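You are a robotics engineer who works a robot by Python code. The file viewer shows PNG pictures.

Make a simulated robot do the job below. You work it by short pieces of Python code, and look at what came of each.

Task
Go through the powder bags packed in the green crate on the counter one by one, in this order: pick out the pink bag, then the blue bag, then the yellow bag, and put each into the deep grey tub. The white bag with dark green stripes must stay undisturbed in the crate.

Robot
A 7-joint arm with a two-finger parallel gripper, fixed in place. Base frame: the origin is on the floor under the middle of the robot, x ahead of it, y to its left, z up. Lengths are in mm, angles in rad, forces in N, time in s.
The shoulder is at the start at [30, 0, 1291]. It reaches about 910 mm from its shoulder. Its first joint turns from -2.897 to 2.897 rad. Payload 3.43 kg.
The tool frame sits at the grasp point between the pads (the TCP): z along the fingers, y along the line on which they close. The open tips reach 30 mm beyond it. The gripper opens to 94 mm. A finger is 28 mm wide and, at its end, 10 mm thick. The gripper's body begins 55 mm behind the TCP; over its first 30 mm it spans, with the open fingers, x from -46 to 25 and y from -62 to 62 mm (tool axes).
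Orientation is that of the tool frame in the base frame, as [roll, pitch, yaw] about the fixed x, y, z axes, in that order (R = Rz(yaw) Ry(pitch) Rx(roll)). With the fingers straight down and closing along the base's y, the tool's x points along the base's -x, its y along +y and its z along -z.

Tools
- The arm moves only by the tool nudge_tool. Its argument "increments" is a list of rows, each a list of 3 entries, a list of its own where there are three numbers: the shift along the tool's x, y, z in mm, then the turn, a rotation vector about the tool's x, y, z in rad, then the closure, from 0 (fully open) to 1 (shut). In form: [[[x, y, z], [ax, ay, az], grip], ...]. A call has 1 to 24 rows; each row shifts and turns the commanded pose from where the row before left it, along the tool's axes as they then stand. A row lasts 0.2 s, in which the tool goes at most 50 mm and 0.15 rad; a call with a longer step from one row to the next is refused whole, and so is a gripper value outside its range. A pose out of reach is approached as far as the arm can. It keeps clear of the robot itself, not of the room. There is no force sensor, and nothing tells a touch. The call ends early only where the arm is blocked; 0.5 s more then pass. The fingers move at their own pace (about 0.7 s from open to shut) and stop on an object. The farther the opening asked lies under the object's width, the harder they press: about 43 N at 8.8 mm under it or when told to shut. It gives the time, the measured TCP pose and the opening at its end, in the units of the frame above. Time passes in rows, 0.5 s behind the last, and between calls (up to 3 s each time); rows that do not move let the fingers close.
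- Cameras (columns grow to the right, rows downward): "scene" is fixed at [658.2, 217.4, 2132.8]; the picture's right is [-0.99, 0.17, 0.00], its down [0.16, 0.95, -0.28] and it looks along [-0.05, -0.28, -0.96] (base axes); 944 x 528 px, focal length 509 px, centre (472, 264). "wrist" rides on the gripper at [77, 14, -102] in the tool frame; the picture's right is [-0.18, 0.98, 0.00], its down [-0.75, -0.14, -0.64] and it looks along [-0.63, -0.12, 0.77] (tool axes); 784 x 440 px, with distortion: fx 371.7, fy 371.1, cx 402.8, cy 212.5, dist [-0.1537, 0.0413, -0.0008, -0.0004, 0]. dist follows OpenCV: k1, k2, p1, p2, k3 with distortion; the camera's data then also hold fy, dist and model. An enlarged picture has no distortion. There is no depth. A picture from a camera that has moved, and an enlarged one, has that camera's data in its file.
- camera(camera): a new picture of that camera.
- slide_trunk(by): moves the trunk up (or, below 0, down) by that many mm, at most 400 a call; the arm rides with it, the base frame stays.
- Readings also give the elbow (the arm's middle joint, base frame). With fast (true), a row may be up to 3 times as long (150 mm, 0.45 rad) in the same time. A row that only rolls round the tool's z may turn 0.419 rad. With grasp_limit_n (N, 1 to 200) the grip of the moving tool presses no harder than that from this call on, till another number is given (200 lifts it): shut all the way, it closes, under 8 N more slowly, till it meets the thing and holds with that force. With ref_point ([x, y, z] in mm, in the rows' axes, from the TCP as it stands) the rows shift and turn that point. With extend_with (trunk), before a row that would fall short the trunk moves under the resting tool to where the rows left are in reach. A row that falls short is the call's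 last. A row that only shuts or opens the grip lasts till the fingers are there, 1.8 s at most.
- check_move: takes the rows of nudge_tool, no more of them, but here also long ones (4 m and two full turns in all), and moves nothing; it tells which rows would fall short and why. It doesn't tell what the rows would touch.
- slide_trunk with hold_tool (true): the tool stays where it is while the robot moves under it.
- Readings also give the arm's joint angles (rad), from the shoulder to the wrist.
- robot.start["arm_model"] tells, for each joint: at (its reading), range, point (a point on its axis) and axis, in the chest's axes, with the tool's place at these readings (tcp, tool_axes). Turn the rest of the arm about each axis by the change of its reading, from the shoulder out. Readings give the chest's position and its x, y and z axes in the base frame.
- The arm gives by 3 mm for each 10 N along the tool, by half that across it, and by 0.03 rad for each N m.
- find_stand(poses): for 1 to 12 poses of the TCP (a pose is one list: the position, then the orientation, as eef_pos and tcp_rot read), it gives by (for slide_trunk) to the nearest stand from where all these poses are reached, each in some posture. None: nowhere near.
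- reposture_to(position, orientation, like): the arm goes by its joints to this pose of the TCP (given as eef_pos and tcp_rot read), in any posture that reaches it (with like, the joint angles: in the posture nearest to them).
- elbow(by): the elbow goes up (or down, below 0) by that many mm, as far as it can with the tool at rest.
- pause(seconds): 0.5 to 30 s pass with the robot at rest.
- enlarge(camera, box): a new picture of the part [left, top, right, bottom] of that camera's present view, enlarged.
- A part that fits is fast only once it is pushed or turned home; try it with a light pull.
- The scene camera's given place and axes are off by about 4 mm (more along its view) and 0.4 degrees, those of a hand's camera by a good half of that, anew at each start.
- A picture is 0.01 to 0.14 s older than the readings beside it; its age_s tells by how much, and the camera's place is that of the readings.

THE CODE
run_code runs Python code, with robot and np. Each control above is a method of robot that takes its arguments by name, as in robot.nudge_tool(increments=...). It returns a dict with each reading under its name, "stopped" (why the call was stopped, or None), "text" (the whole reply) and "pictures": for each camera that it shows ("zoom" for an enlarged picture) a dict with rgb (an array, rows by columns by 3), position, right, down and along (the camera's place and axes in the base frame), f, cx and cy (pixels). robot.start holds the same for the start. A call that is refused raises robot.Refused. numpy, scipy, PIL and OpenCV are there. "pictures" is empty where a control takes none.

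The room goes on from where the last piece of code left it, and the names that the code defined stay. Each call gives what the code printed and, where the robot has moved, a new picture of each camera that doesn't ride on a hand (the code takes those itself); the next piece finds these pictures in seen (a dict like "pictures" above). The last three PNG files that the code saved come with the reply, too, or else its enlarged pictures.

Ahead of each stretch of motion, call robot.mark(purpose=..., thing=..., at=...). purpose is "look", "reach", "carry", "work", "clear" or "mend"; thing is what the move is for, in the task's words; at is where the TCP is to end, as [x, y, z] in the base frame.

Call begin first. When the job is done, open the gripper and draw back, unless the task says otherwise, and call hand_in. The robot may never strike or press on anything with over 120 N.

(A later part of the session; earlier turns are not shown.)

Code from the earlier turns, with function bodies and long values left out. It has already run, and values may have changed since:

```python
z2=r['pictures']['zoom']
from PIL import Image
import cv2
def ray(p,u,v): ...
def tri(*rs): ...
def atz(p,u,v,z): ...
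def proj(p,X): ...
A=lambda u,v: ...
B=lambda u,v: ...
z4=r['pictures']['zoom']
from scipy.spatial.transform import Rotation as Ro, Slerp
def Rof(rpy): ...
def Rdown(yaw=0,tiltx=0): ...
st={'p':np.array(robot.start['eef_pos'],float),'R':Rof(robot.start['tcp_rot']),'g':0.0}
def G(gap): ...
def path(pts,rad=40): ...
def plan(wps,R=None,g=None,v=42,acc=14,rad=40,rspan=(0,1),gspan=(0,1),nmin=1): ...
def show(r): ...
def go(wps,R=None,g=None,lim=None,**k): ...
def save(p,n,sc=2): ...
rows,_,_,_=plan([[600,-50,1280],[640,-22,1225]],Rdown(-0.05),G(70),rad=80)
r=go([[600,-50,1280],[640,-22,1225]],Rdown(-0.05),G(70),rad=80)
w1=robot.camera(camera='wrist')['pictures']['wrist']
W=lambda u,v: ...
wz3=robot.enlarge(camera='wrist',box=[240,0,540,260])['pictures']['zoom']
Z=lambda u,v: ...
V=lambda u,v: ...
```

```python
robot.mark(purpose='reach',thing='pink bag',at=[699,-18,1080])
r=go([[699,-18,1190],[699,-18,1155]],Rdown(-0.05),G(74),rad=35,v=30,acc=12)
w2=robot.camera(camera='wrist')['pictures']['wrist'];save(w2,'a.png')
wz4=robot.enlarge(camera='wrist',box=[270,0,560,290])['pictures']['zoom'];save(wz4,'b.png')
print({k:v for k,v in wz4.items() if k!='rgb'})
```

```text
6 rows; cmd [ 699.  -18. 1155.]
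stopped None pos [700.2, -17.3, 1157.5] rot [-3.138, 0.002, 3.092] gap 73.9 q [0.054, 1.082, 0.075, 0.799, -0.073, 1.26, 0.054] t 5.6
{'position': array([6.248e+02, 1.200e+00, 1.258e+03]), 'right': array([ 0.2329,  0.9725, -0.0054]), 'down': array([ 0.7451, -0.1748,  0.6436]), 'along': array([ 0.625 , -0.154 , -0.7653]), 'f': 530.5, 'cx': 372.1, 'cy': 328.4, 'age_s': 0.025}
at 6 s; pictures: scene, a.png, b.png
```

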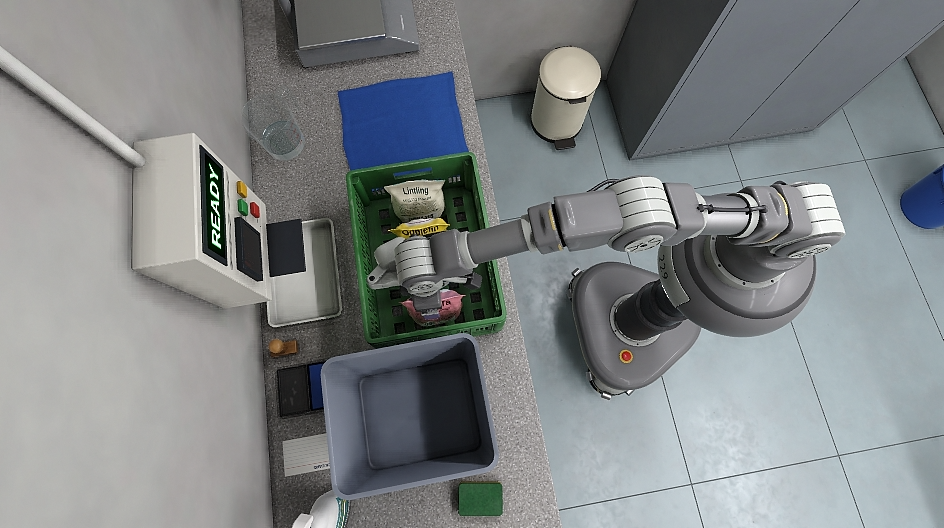

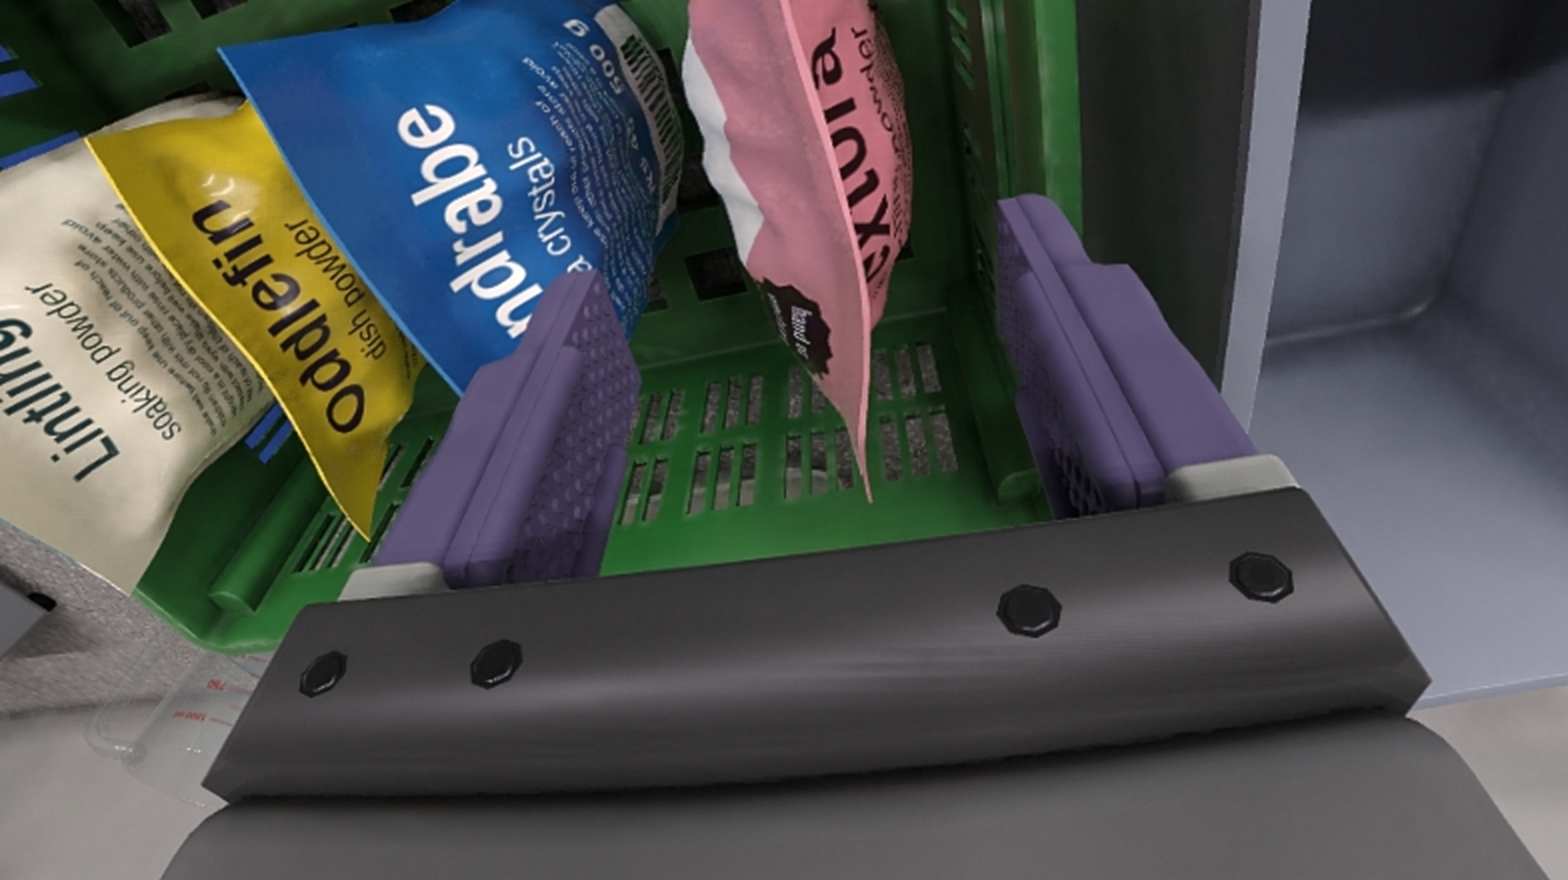

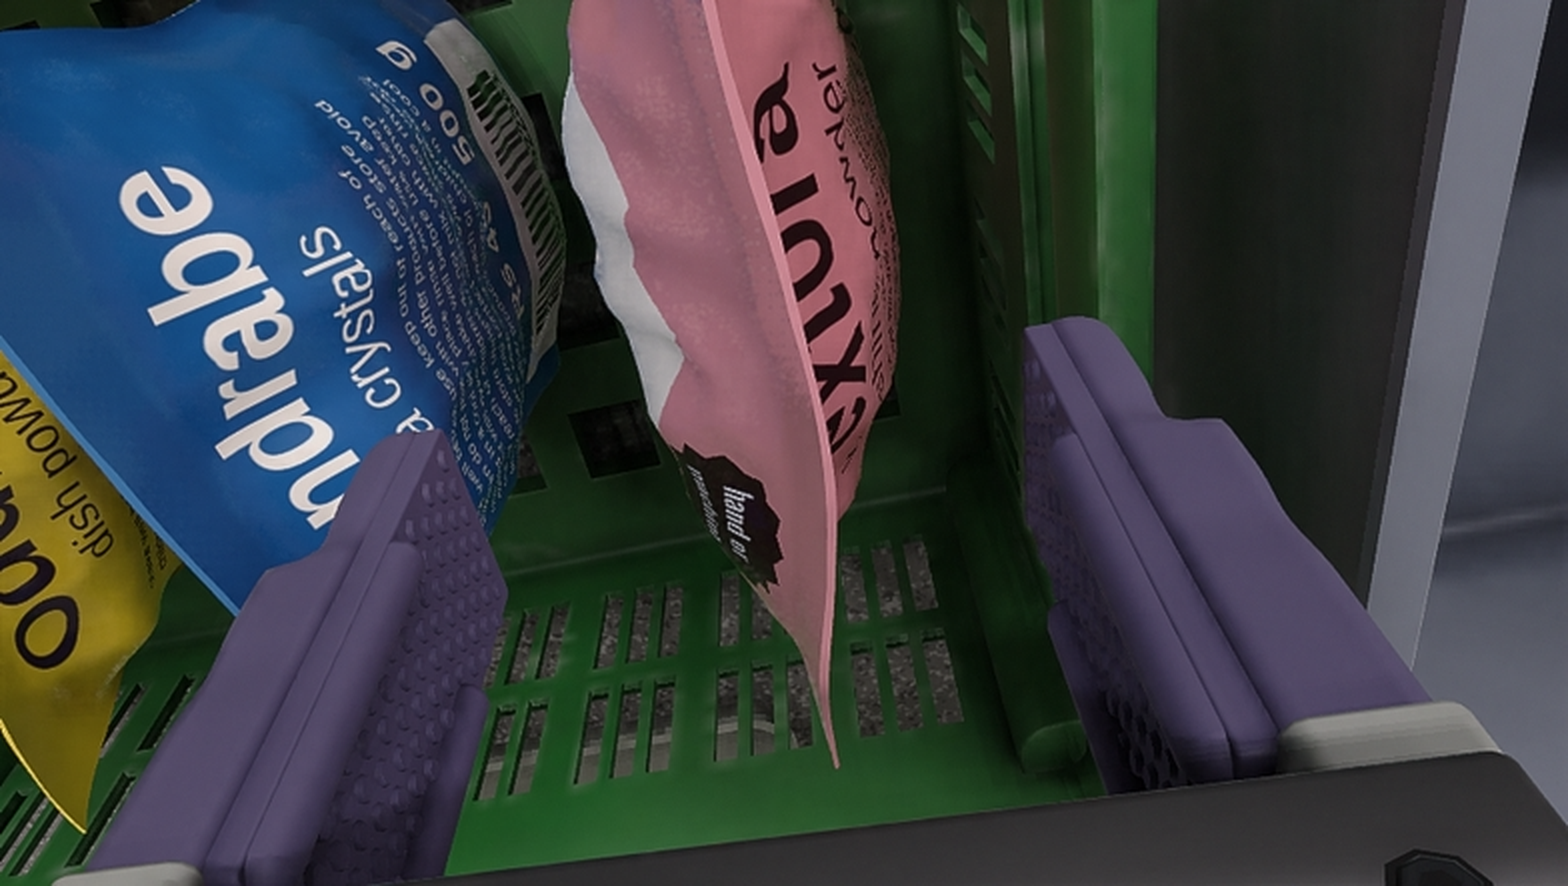

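```python
U=lambda u,v:ray(wz4,u/2,v/2);W2=lambda u,v:ray(w2,u/2,v/2)
print('white notch',tri(U(685,358),V(860,503)),tri(U(685,358),V(860,503),Z(921,618)))
print('white 2',tri(U(629,208),V(828,416)))
print('a tail',tri(U(786,63),V(943,316)),tri(U(786,63),V(943,316),Z(1151,714)))
print('powder r',tri(U(815,63),V(962,306)))
print('seam far',tri(U(837,768),V(971,808)),tri(U(837,768),Z(570,697)))
print('blue near',tri(W2(218,49),V(339,345)),tri(W2(218,49),Z(1231,100)))
print('blue s',tri(U(318,228),V(597,412)))
print('yellow near',tri(W2(86,137),W(375,229)),tri(W2(86,137),A(701,543)),tri(W2(86,137),ray(z2,537,186)))
print('yellow far',tri(W2(369,541),A(668,752)),tri(W2(369,541),ray(z2,343,203)))
# dense stereo by feature matching
def sift(p1,p2,sc=2):
    S=cv2.SIFT_create(contrastThreshold=0.01)
    g=[cv2.resize(cv2.cvtColor(p['rgb'],cv2.COLOR_RGB2GRAY),None,fx=sc,fy=sc,interpolation=cv2.INTER_CUBIC) for p in (p1,p2)]
    (k1,d1),(k2,d2)=[S.detectAndCompute(x,None) for x in g]
    out=[]
    for m,n in cv2.BFMatcher().knnMatch(d1,d2,k=2):
        if m.distance<0.8*n.distance:
            a=(np.array(k1[m.queryIdx].pt)+.5)/sc;b=(np.array(k2[m.trainIdx].pt)+.5)/sc
            X,e=tri(ray(p1,*a),ray(p2,*b))
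            if e[0]<1.0: out.append(X)
    return np.unique(np.array(out),axis=0)
X=sift(wz3,wz4)
m=(X[:,0]>620)&(X[:,0]<780)&(X[:,1]>-130)&(X[:,1]<30)&(X[:,2]>890)&(X[:,2]<1130)
np.set_printoptions(suppress=True,linewidth=150)
Y=X[m];print(Y[np.argsort(Y[:,1])])
```

```text
white notch (array([ 703.3,  -29.9, 1073.6]), [0.1, 0.1]) (array([ 703.5,  -31.8, 1074.4]), [2.2, 1.9, 4.1])
white 2 (array([ 670.6,  -29.3, 1092.3]), [0.9, 0.9])
a tail (array([ 658.2,   -2. , 1084.9]), [0.5, 0.5]) (array([ 660.8,   -4.1, 1082.2]), [3.2, 2.1, 5.2])
powder r (array([ 661.4,    2.3, 1073.7]), [0.3, 0.3])
seam far (array([ 766.1,  -16.4, 1120.8]), [0.7, 0.7]) (array([ 767.2,  -18.3, 1121.4]), [2.5, 2.5])
blue near (array([ 623.3, -108.2, 1124.4]), [0.1, 0.1]) (array([ 626.8, -115.6, 1115.3]), [3.5, 3.5])
blue s (array([ 666.1,  -83.8, 1074.3]), [0.1, 0.1])
yellow near (array([ 629.4, -173.3, 1100.7]), [0.2, 0.2]) (array([ 629.9, -172.1, 1102.5]), [0.6, 0.6]) (array([ 633.2, -179.4, 1095. ]), [3.4, 3.4])
yellow far (array([ 763.5, -183.7, 1100.1]), [5.0, 5.0]) (array([ 770.9, -188.2, 1100. ]), [0.8, 0.8])
[[ 709.9 -102.2 1093.7]
 [ 706.7 -101.6 1090.9]
 [ 707.6 -100.8 1091.6]
 [ 677.9  -99.4 1091.3]
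 [ 653.1  -98.8 1093. ]
 [ 696.5  -98.7 1083.9]
 [ 681.4  -98.6 1090.7]
 [ 675.8  -98.5 1091.5]
 [ 678.4  -98.2 1091.3]
 [ 675.2  -97.8 1090.5]
 [ 655.4  -97.7 1088.7]
 [ 664.2  -97.2 1090.9]
 [ 686.4  -97.  1084.4]
 [ 673.8  -96.6 1088.9]
 [ 651.3  -95.8 1086.4]
 [ 664.2  -94.8 1089.3]
 [ 703.4  -94.  1084.1]
 [ 670.8  -94.  1086.6]
 [ 671.9  -93.4 1085.2]
 [ 667.7  -93.2 1086.2]
 [ 669.5  -92.5 1083.4]
 [ 668.6  -92.4 1084.8]
 [ 667.6  -92.2 1084.2]
 [ 672.7  -91.9 1084.5]
 [ 691.8  -90.8 1074.5]
 [ 693.9  -89.5 1073.9]
 [ 690.6  -89.4 1075. ]
 [ 695.9  -88.9 1073.8]
 [ 692.1  -88.7 1073.9]
 [ 687.   -88.5 1075.1]
 [ 697.   -88.5 1074.6]
 [ 696.7  -88.2 1075.2]
 [ 655.5  -88.  1000.4]
 [ 671.8  -87.7 1077.8]
 [ 652.7  -87.6  995.6]
 [ 684.4  -87.1 1074.2]
 [ 680.2  -87.  1076.2]
 [ 667.2  -86.8 1075.3]
 [ 697.8  -86.6 1069.7]
 [ 696.1  -86.5 1070.4]
 [ 695.9  -86.3 1070.8]
 [ 694.3  -86.3 1069.6]
 [ 689.3  -86.1 1070. ]
 [ 675.8  -85.9 1075.1]
 [ 680.1  -85.9 1075.3]
 [ 670.   -85.8 1073.7]
 [ 725.5  -85.4 1052.5]
 [ 703.8  -85.3 1069. ]
 [ 685.8  -85.2 1070.7]
 [ 679.2  -85.  1073.9]
 [ 667.3  -85.  1072.2]
 [ 656.4  -84.7  995.9]
 [ 670.9  -84.6 1073. ]
 [ 704.7  -84.5 1072. ]
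 [ 703.9  -84.3 1069.2]
 [ 678.8  -83.8 1073.2]
 [ 670.6  -83.7 1070.9]
 [ 655.8  -83.5 1047.1]
 [ 674.8  -83.4 1072.7]
 [ 662.   -83.2 1007.7]
 [ 676.1  -83.1 1072.6]
 [ 679.6  -83.  1070.6]
 [ 724.1  -83.  1026.5]
 [ 672.5  -82.8 1070.6]
 [ 675.   -82.7 1072.8]
 [ 658.2  -82.5 1046.9]
 [ 697.4  -82.3 1050.8]
 [ 676.6  -82.2 1071.1]
 [ 660.5  -82.2  916.8]
 [ 661.7  -82.1  996.2]
 [ 674.8  -81.7 1070.7]
 [ 699.2  -81.6 1070.3]
 [ 697.4  -81.4 1049. ]
 [ 694.5  -81.1  915.6]
 [ 676.3  -81.  1069.9]
 [ 701.   -81.   996.3]
 [ 699.1  -80.9  993.7]
 [ 666.   -80.7  969.6]
 [ 704.1  -80.2  992.8]
 [ 673.   -79.9  997.3]
 [ 682.5  -79.9  918.1]
 [ 673.8  -79.4 1000.6]
 [ 666.5  -79.3 1027.4]
 [ 668.2  -79.   972.5]
 [ 671.1  -79.   973.1]
 [ 677.4  -78.8  998.1]
 [ 673.   -78.5  949.4]
 [ 695.1  -78.3  972.5]
 [ 671.8  -77.8 1057.9]
 [ 683.2  -77.7  953.7]
 [ 683.1  -77.7  955.8]
 [ 680.7  -77.3  919. ]
 [ 690.4  -76.8  956.5]
 [ 682.2  -75.5  919.2]
 [ 668.6  -74.7  989.3]
 [ 687.1  -73.5  996. ]
 [ 686.2  -72.3  997.6]
 [ 771.5  -60.8 1096.8]
 [ 770.4  -58.2 1101.9]
 [ 718.5  -39.5 1067.3]
 [ 713.6  -37.4 1068.4]
 [ 713.6  -36.9 1070.7]
 [ 731.2  -35.6 1066. ]
 [ 747.3  -34.8 1067.3]
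 [ 721.3  -34.7 1073.1]
 [ 748.8  -33.8 1108.7]
 [ 696.9  -33.8 1075.9]
 [ 738.3  -33.5 1071.2]
 [ 698.4  -31.7 1075.9]
 [ 673.8  -31.  1083.3]
 [ 745.   -31.  1072.5]
 [ 719.   -30.  1092.7]
 [ 696.5  -30.  1079.4]
 [ 694.1  -29.4 1081.9]
 [ 744.2  -29.3 1077.4]
 [ 696.9  -29.2 1081. ]
 [ 755.8  -28.7 1073.9]
 [ 733.3  -27.7 1076.4]
 [ 754.5  -27.4 1076.5]
 [ 732.5  -27.3 1078.4]
 [ 735.8  -26.8 1076.2]
 [ 755.1  -26.3 1076.4]
 [ 753.9  -25.1 1078. ]
 [ 732.4  -24.4 1077.6]
 [ 753.   -23.8 1078.1]
 [ 748.8  -23.4 1090.1]
 [ 735.   -22.8 1082.5]
 [ 677.5  -22.  1083.3]
 [ 746.   -21.3 1080.4]
 [ 744.   -20.8 1085. ]
 [ 726.7  -20.8 1082.3]
 [ 745.   -20.3 1080.8]
 [ 735.3  -19.7 1083.9]
 [ 766.5  -16.3 1119.8]
 [ 745.6  -16.1 1095.6]
 [ 679.9  -15.1 1028. ]
 [ 740.7  -11.9 1068.3]
 [ 721.6   -9.7 1021.1]
 [ 723.2   -8.8 1018.7]
 [ 678.9   -8.4 1088.9]
 [ 690.9   -7.9 1086.8]
 [ 684.2   -6.4 1086.9]
 [ 675.2   -6.3 1127.8]
 [ 706.3   -6.2 1087.2]
 [ 682.    -6.  1087. ]
 [ 711.9   -5.9 1082.5]
 [ 726.    -5.7 1073.7]
 [ 719.5   -5.6 1079.5]
 [ 704.8   -5.6 1088.2]
 [ 714.2   -5.5 1080.6]
 [ 668.1   -4.5 1086.9]
 [ 679.    -4.4 1085.9]
 [ 672.3   -4.1 1085.7]
 [ 685.4   -3.7 1084.5]
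 [ 733.2   -3.5 1036.8]
 [ 694.1   -3.4 1083.6]
 [ 718.6   -3.1 1080.5]
 [ 713.4   -2.4 1080.8]
 [ 704.8   -2.4 1077.3]
 [ 694.9   -2.3 1082.8]
 [ 718.6   -2.1 1080.4]
 [ 667.4   -1.9 1082.4]
 [ 691.8   -1.6 1082.8]
 [ 675.    -1.4 1083.4]
 [ 717.5   -0.4 1078.2]
 [ 693.6   -0.3 1084.4]
 [ 671.8   -0.2 1083.1]
 [ 711.9   -0.  1081.4]
 [ 664.5    0.2 1084.5]
 [ 710.1    0.3 1081.4]
 [ 709.1    1.  1081.7]
 [ 701.3    1.2 1080.3]
 [ 715.     1.8 1079.2]
 [ 670.5    2.3 1077.9]
 [ 671.     2.8 1078. ]
 [ 663.     2.8 1075.3]
 [ 662.2    3.  1074.5]
 [ 663.8    3.3 1075.8]
 [ 665.5    3.6 1076.5]
 [ 674.1    3.8 1074.8]
 [ 670.8    4.  1075.2]
 [ 683.7    4.2 1077.6]
 [ 682.1    4.3 1074.1]
 [ 675.9    5.4 1072.2]
 [ 683.7    5.7 1071.9]
 [ 684.3    5.9 1072.6]
 [ 686.7    6.1 1072.6]
 [ 688.2    6.3 1074.1]
 [ 778.5    8.2 1081.1]]
at 6 s; pictures: none, as the robot has not moved
```

```python
robot.mark(purpose='reach',thing='pink bag',at=[699,-11,1122])
def go_close(wps,R,g,lim=30,**k):
    rows,p,R,g=plan(wps,R,g,**k)
    rows+= [[[0,0,0],[0,0,0],g],[[0,0,0],[0,0,0],1.0]]
    r=robot.nudge_tool(increments=rows,grasp_limit_n=lim)
    st.update(p=p,R=R,g=1.0);print(len(rows),'rows; cmd',p.round(1));show(r);return r
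r=go_close([[699,-11,1140],[699,-11,1121.5]],Rdown(-0.025),G(44),v=16,acc=8,rad=10)
w3=robot.camera(camera='wrist')['pictures']['wrist'];save(w3,'a.png')
z5=robot.enlarge(camera='scene',box=[370,220,500,345])['pictures']['zoom'];save(z5,'b.png',1)
```

```text
6 rows; cmd [ 699.   -11.  1121.5]
stopped None pos [700.1, -10.5, 1122.0] rot [3.138, -0.002, 3.119] gap 6.2 q [0.049, 1.119, 0.082, 0.831, -0.075, 1.197, 0.037] t 10.0
at 10 s; pictures: scene, a.png, b.png
```

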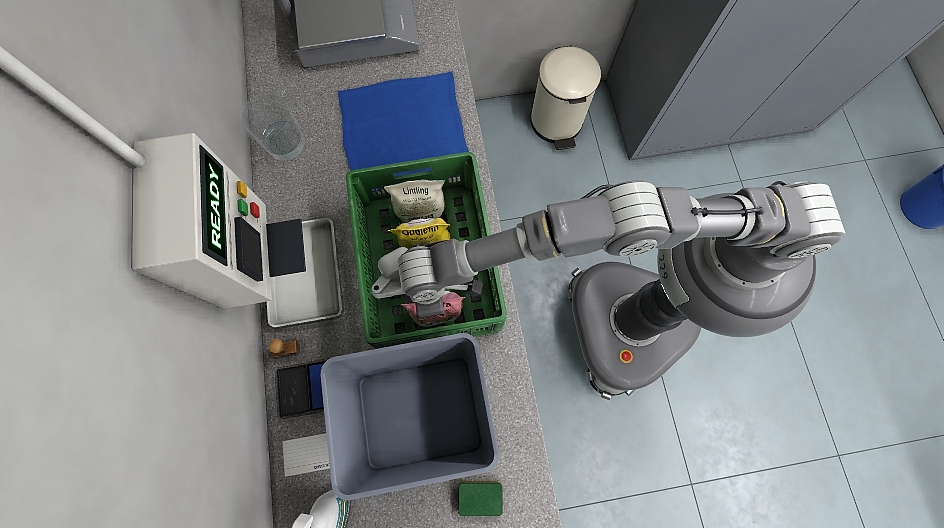

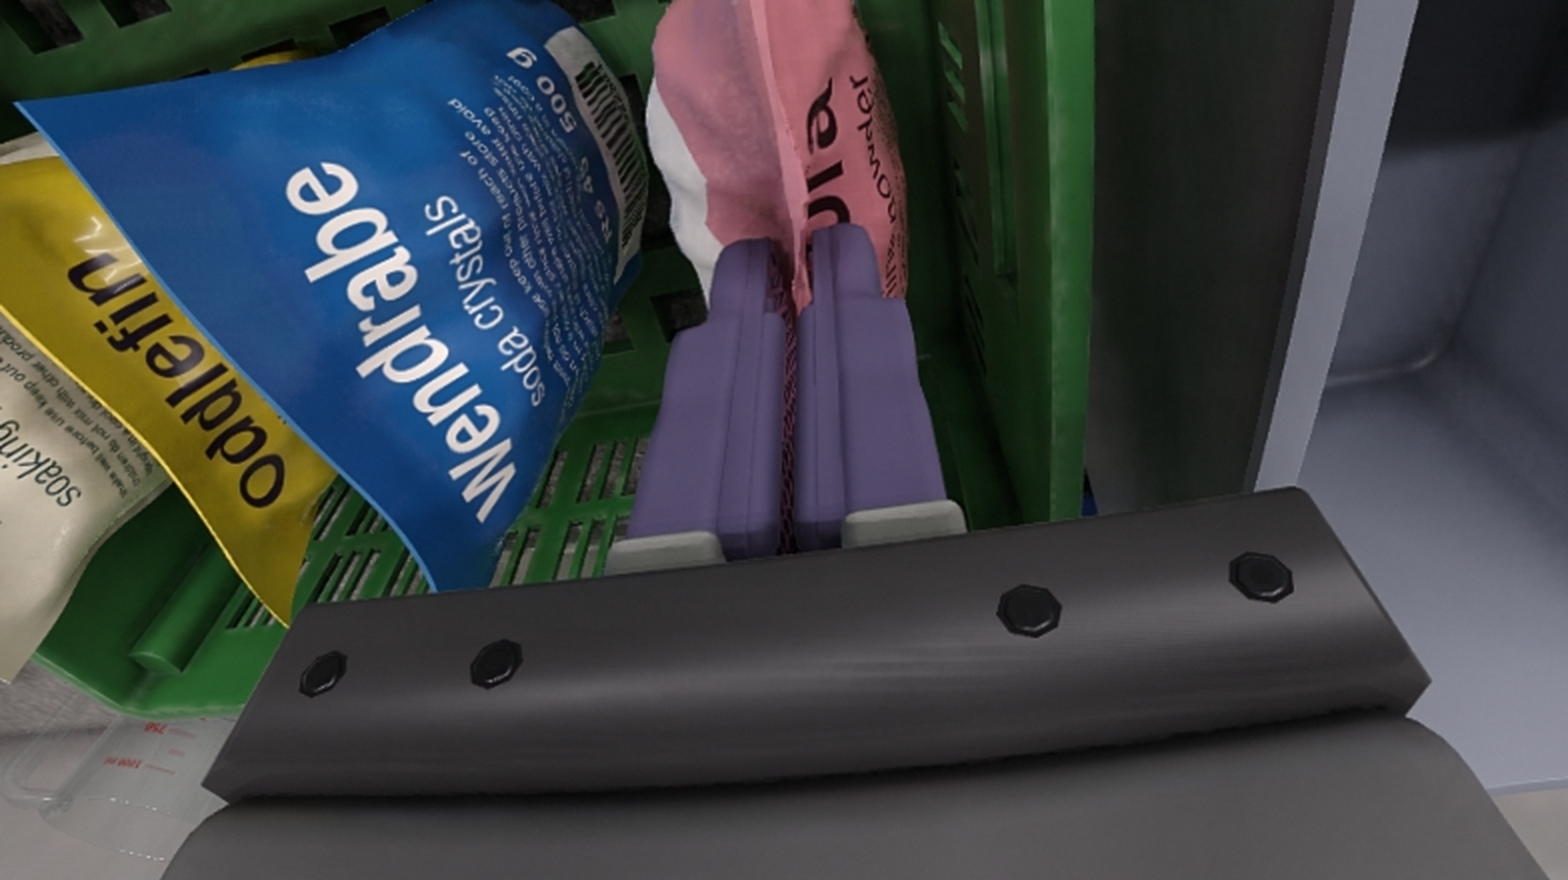

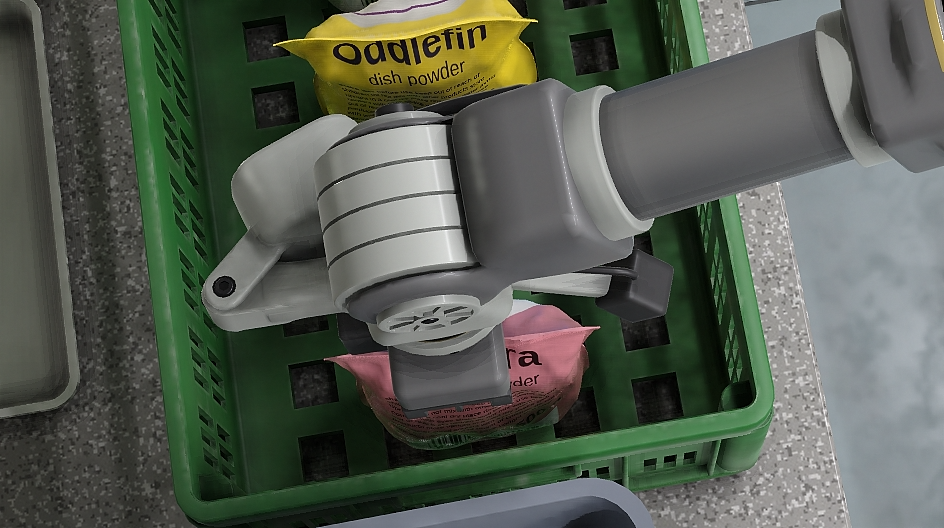

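```python
robot.mark(purpose='carry',thing='pink bag',at=[699,-12,1380])
r=go([[699,-12,1170]],v=18,acc=7)
w4=robot.camera(camera='wrist')['pictures']['wrist'];save(w4,'a.png')
z6=robot.enlarge(camera='scene',box=[370,220,500,345])['pictures']['zoom'];save(z6,'b.png',1)
```

```text
5 rows; cmd [ 699.  -12. 1170.]
stopped None pos [698.6, -10.5, 1170.0] rot [3.14, 0.003, 3.118] gap 0.0 q [0.049, 1.058, 0.082, 0.806, -0.072, 1.274, 0.033] t 12.8
at 13 s; pictures: scene, a.png, b.png
```

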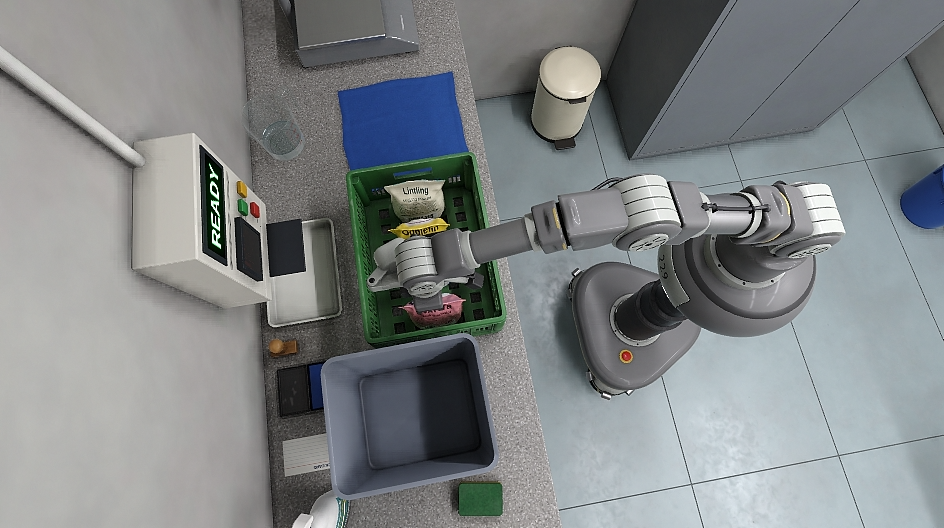

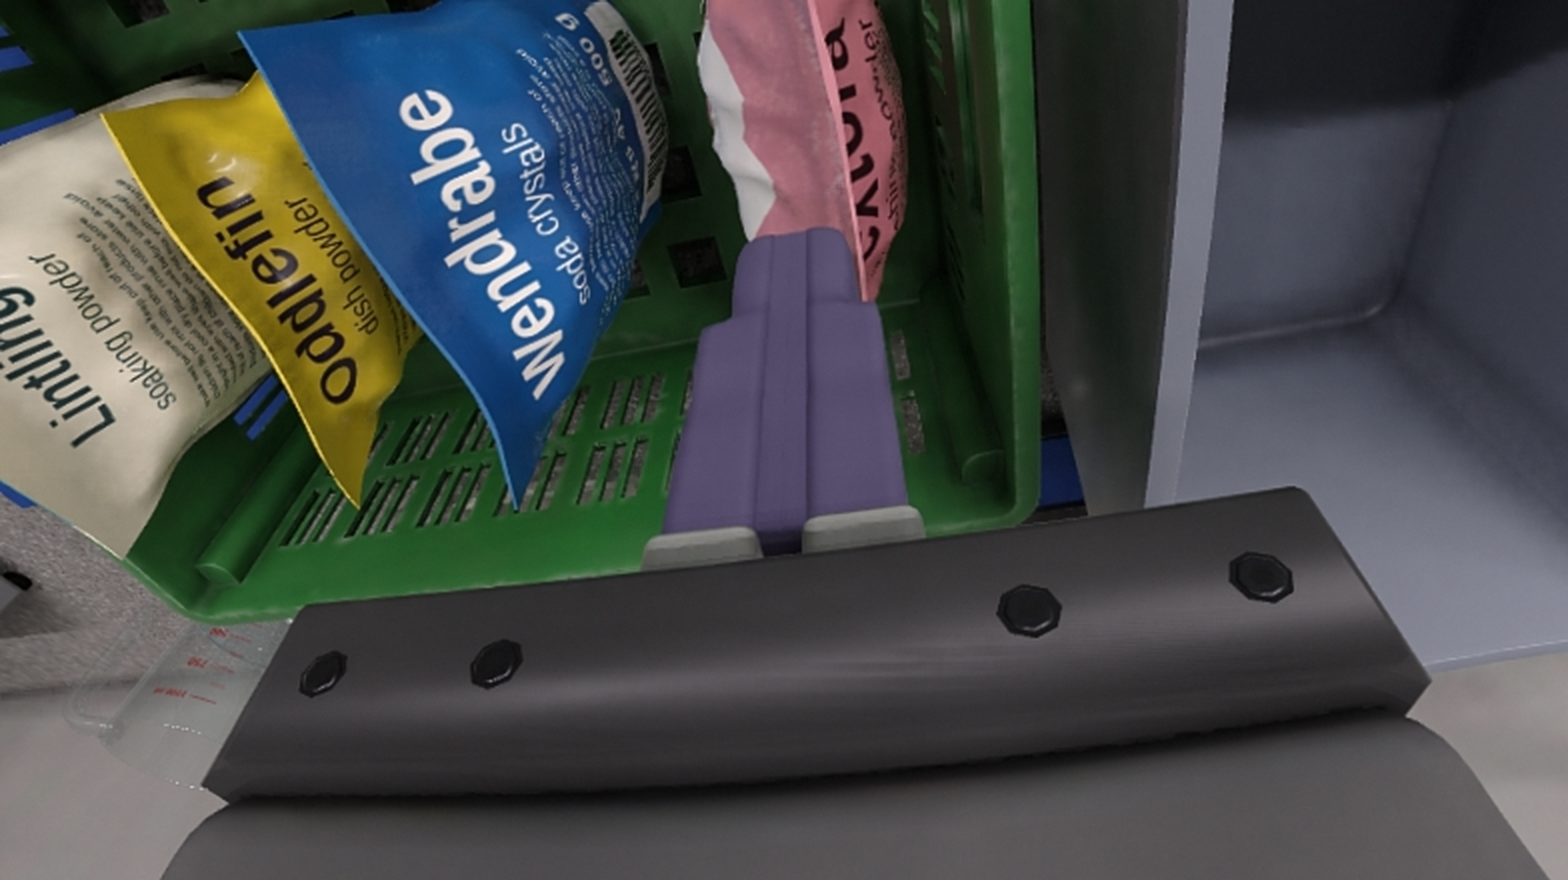

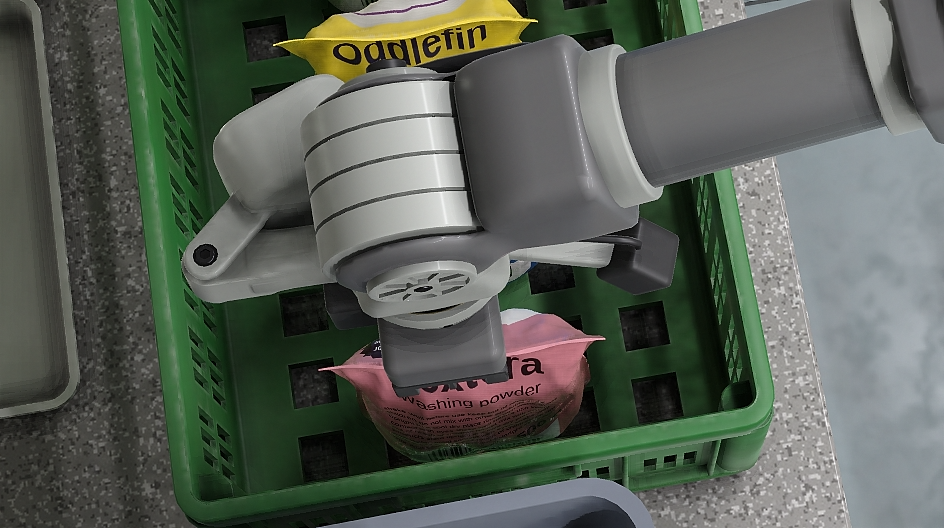

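```python
wz5=robot.enlarge(camera='wrist',box=[280,0,520,220])['pictures']['zoom'];save(wz5,'a.png')
print({k:v for k,v in wz5.items() if k!='rgb'})
z7=robot.enlarge(camera='scene',box=[385,240,480,335])['pictures']['zoom'];save(z7,'b.png')
Image.fromarray(w3['rgb'][0:220,280:520]).resize((1200,1100),Image.LANCZOS).save('c.png')
```

```text
{'position': array([ 623.2,    6. , 1270.5]), 'right': array([0.2055, 0.9786, 0.0055]), 'down': array([ 0.7485, -0.1608,  0.6433]), 'along': array([ 0.6305, -0.1282, -0.7656]), 'f': 700.5, 'cx': 397.5, 'cy': 428.9, 'age_s': 0.047}
at 13 s; pictures: a.png, b.png, c.png
```

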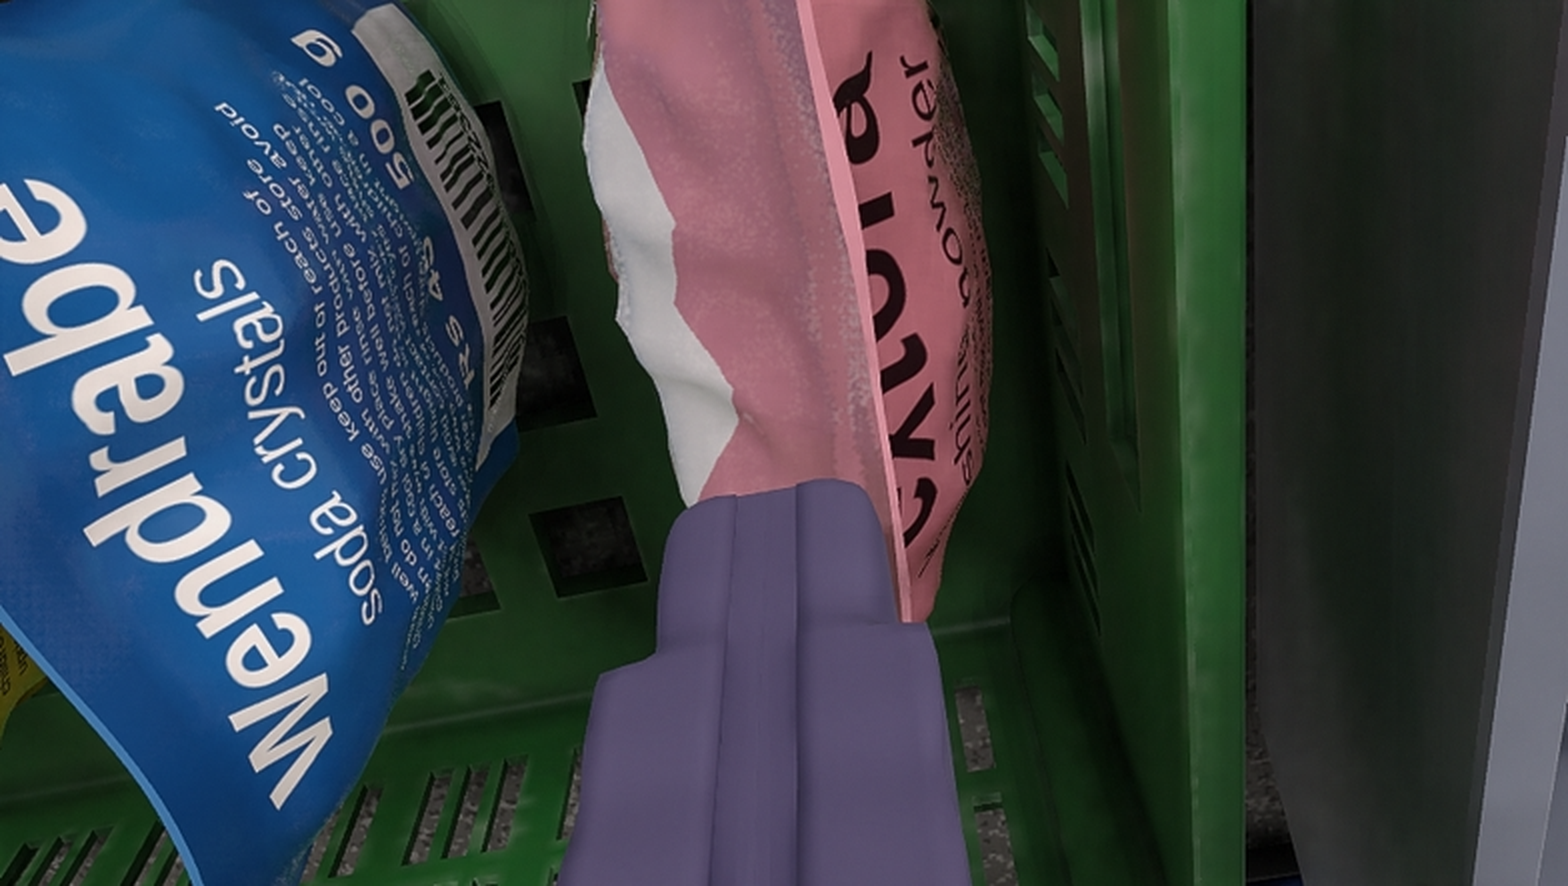

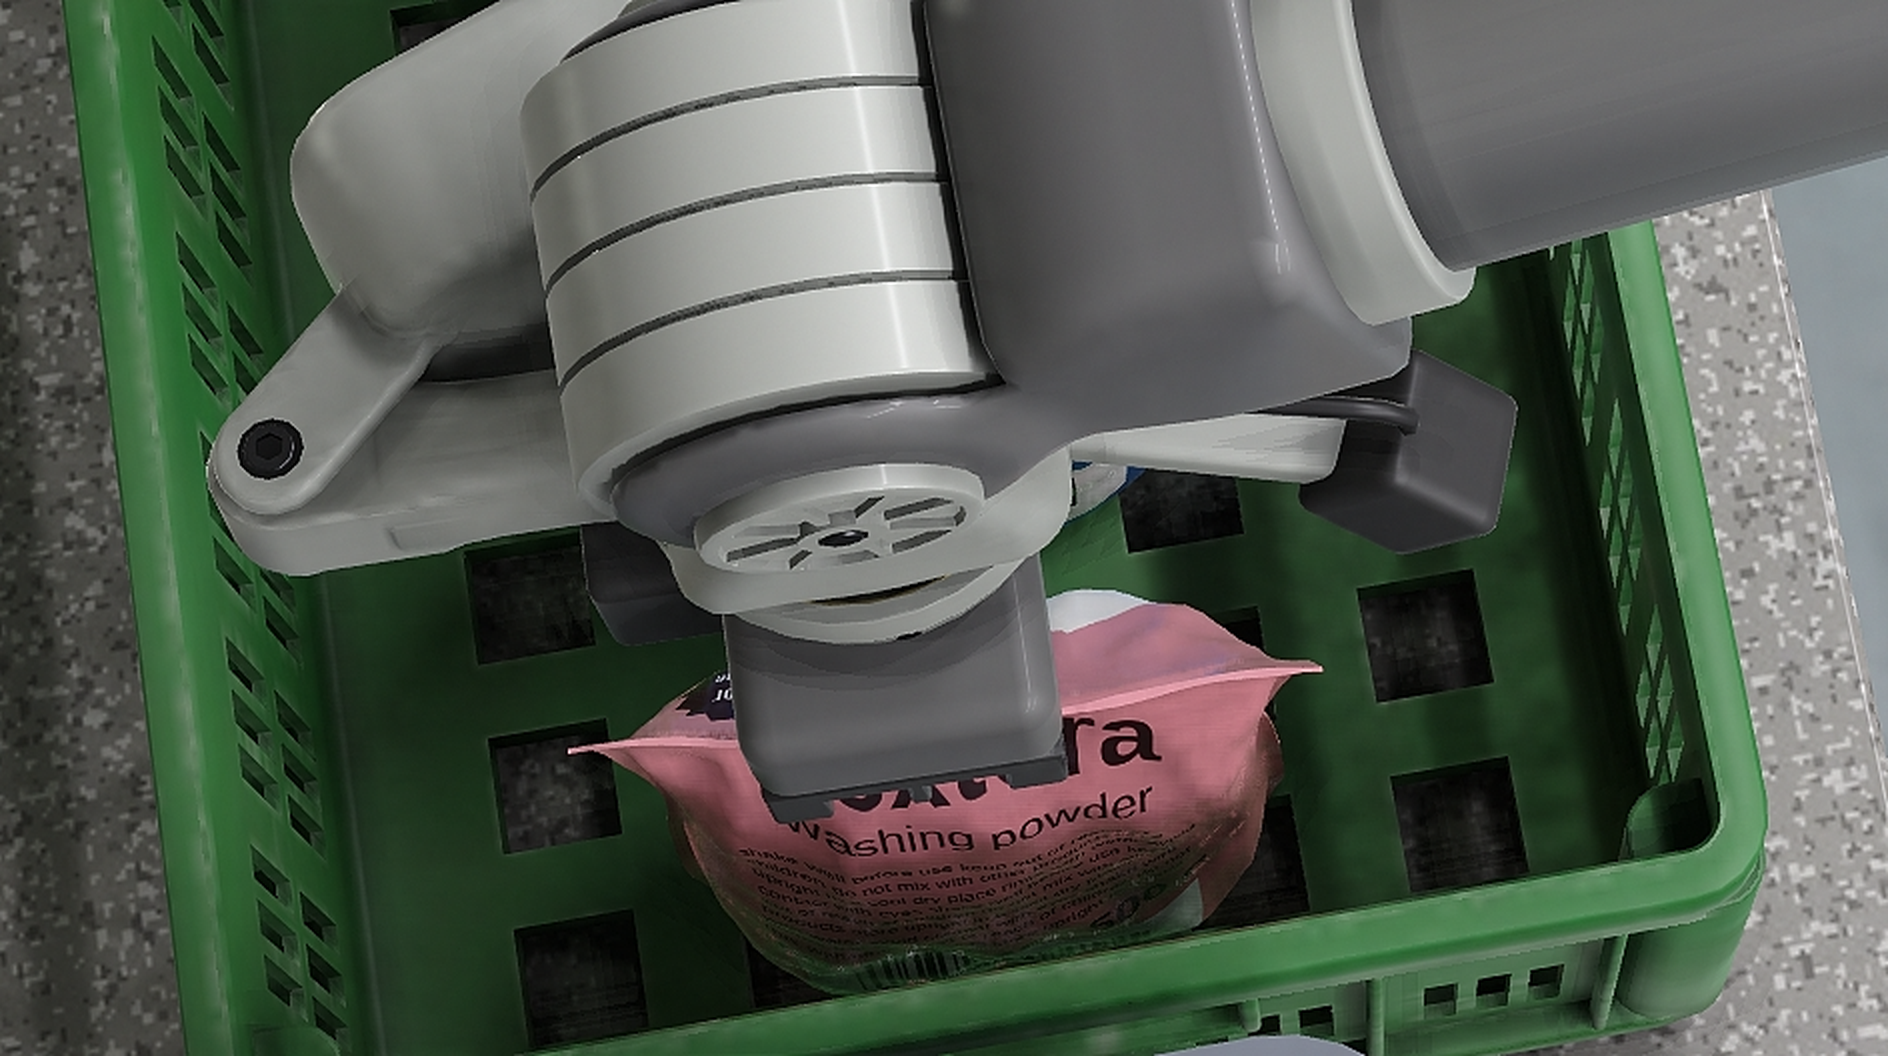

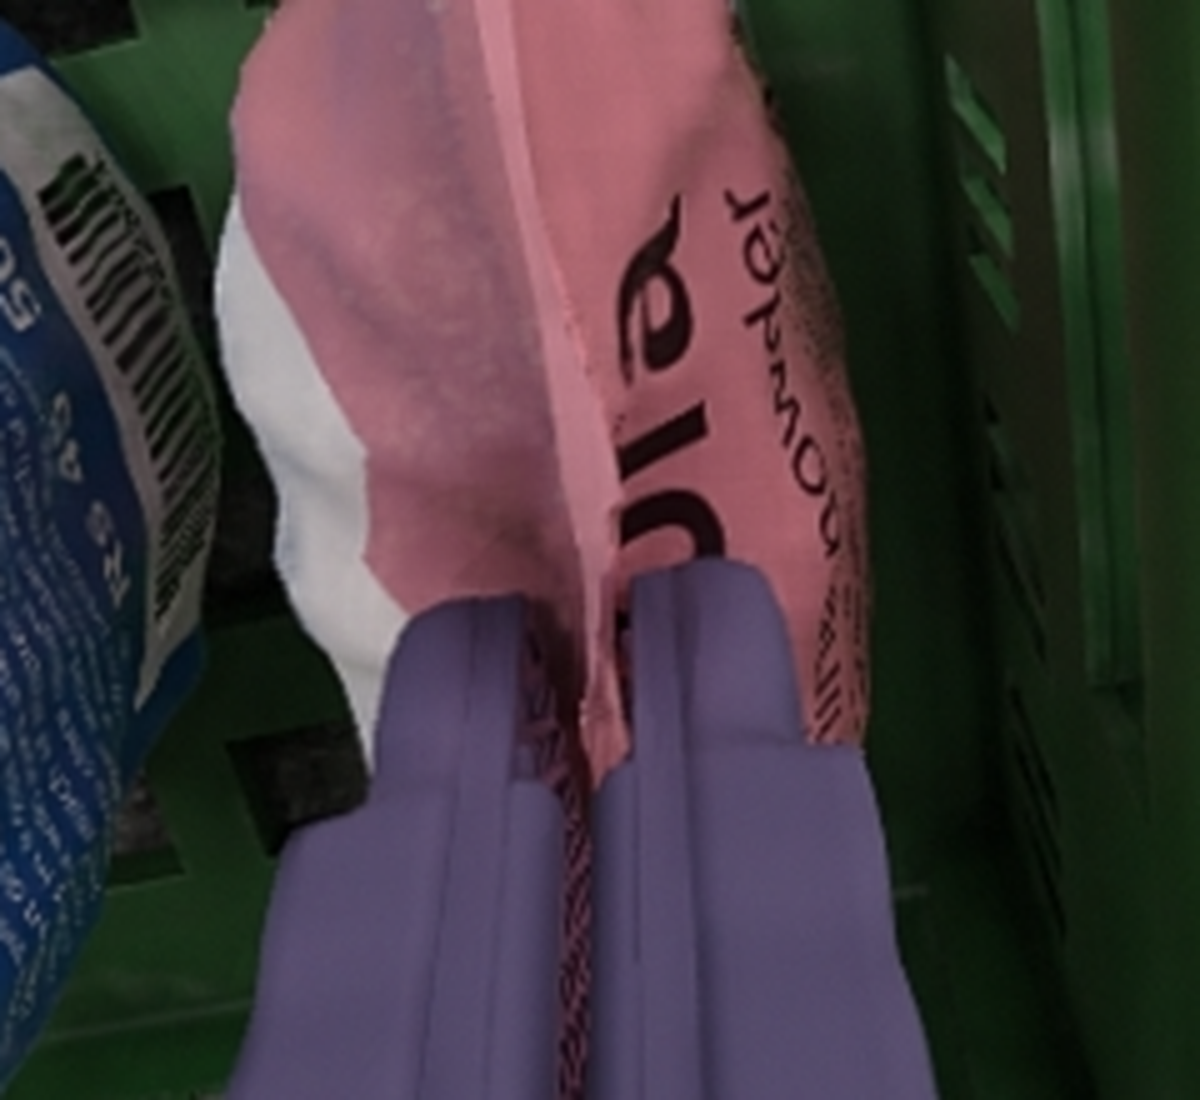

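```python
Z7=lambda u,v:ray(z7,u/2,v/2);V5=lambda u,v:ray(wz5,u/2,v/2)
print('a tail',tri(Z7(1160,757),V5(870,52)))
print('powder r',tri(Z7(1152,787),V5(902,56)))
for n,(u0,v0),(u1,v1),z in [('near',(1307,617),(1322,668),1116),('far',(570,697),(568,749),1120),('a',(1151,714),(1160,757),1083),('r',(1144,752),(1152,787),1073),('white',(1030,582),(1060,633),1075),('bottom',(900,935),(905,968),930)]:
    print(n,atz(z7,u1/2,v1/2,z)-atz(z4,u0/2,v0/2,z))
print('a tail',atz(wz5,870/2,52/2,1084),'r',atz(wz5,902/2,56/2,1073.7),'notch',atz(wz5,740/2,420/2,1074))
print('seam',[atz(wz5,u/2,v/2,1116) for u,v in [(803,0),(850,220),(885,430),(907,615)]])
for z in (1060,1040,1020,1000):
    print(z,'+y sil',[atz(wz5,u/2,v/2,z) for u,v in [(982,200),(992,320),(982,460)]],'-y sil',[atz(wz5,u/2,v/2,z) for u,v in [(583,130),(617,320),(668,440)]])
print('rim inner',[atz(wz5,u/2,v/2,1081) for u,v in [(1170,20),(1185,500),(1190,870)]],'outer',[atz(wz5,u/2,v/2,1081) for u,v in [(1248,20),(1245,500)]])
print('rim inner(w1)',[atz(wz3,u/2,v/2,1081) for u,v in [(1138,10),(1160,340)]])
print('rim inner(w2)',[atz(wz4,u/2,v/2,1081) for u,v in [(1093,10),(1098,300)]])
# other features on blue, for its own grasp later
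X=sift(wz3,wz5)
m=(X[:,0]>670)&(X[:,0]<730)&(X[:,1]>-130)&(X[:,1]<-60)&(X[:,2]>890)&(X[:,2]<1130)
Y=X[m];print(Y[np.argsort(Y[:,2])][::2])
```

```text
a tail (array([ 659.9,    5.6, 1093.5]), [4.8, 4.8])
powder r (array([ 662.3,    9.4, 1086.5]), [4.7, 4.7])
near [-1.2  9.9  0. ]
far [1.6 9.5 0. ]
a [-0.4  8.4  0. ]
r [-0.4  6.9  0. ]
white [-4.1 10.8  0. ]
bottom [-0.1  7.2  0. ]
a tail [ 657.9    8.7 1084. ] r [ 661.    12.7 1073.7] notch [ 702.2  -17.7 1074. ]
seam [array([ 646.3,    2.8, 1116. ]), array([ 666.7,    3.6, 1116. ]), array([ 689.9,    3.4, 1116. ]), array([ 714.4,    2.1, 1116. ])]
1060 +y sil [array([ 683.7,   21.4, 1060. ]), array([ 700.6,   20.8, 1060. ]), array([ 722.1,   16.7, 1060. ])] -y sil [array([ 663.5,  -30.9, 1060. ]), array([ 689.1,  -33.6, 1060. ]), array([ 708.6,  -31.1, 1060. ])]
1040 +y sil [array([ 689.4,   22.8, 1040. ]), array([ 708. ,   22.2, 1040. ]), array([ 731.6,   17.7, 1040. ])] -y sil [array([ 667.3,  -34.4, 1040. ]), array([ 695.3,  -37.4, 1040. ]), array([ 716.7,  -34.7, 1040. ])]
1020 +y sil [array([ 695.2,   24.3, 1020. ]), array([ 715.3,   23.6, 1020. ]), array([ 741. ,   18.7, 1020. ])] -y sil [array([ 671.1,  -37.9, 1020. ]), array([ 701.6,  -41.2, 1020. ]), array([ 724.8,  -38.2, 1020. ])]
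1000 +y sil [array([ 700.9,   25.8, 1000. ]), array([ 722.7,   25. , 1000. ]), array([ 750.4,   19.7, 1000. ])] -y sil [array([ 675. ,  -41.4, 1000. ]), array([ 707.8,  -44.9, 1000. ]), array([ 732.9,  -41.7, 1000. ])]
rim inner [array([ 662.4,   43.9, 1081. ]), array([ 724.6,   43.8, 1081. ]), array([ 796.8,   42.6, 1081. ])] outer [array([ 664.3,   52.9, 1081. ]), array([ 726.4,   52.4, 1081. ])]
rim inner(w1) [array([ 612.8,   41.6, 1081. ]), array([ 675.7,   42. , 1081. ])]
rim inner(w2) [array([ 662.6,   42.8, 1081. ]), array([ 706.2,   42.4, 1081. ])]
[[ 724.6  -95.  1032.7]
 [ 727.4  -88.4 1051.4]
 [ 721.3  -87.3 1064.4]
 [ 712.6  -89.4 1069.3]
 [ 718.7  -96.  1076.8]
 [ 722.2  -97.8 1076.9]
 [ 700.5  -98.  1077.1]
 [ 674.8  -93.5 1078.1]
 [ 718.5  -99.7 1080.9]
 [ 709.6 -101.2 1082.7]
 [ 684.  -100.6 1083.8]]
at 13 s; pictures: none, as the robot has not moved
```

```python
robot.mark(purpose='mend',thing='pink bag',at=[699,-10,1068])
st['g']=G(68)
rows,p,R,g=plan([[698.5,-10.5,1145],[698.5,-10.5,1068]],Rdown(-0.04),G(68),v=22,acc=8,rad=10,rspan=(0,.3))
rows=[[[0,0,0],[0,0,0],G(68)]]+rows
r=robot.nudge_tool(increments=rows,grasp_limit_n=200);st.update(p=p,R=R,g=g);show(r)
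w5=robot.camera(camera='wrist')['pictures']['wrist'];save(w5,'a.png')
z8=robot.enlarge(camera='scene',box=[385,240,480,335])['pictures']['zoom'];save(z8,'b.png',1)
```

```text
stopped None pos [699.7, -10.0, 1066.6] rot [3.137, 0.001, 3.106] gap 68.3 q [0.044, 1.187, 0.072, 0.857, -0.072, 1.096, 0.052] t 15.4
at 15 s; pictures: scene, a.png, b.png
```

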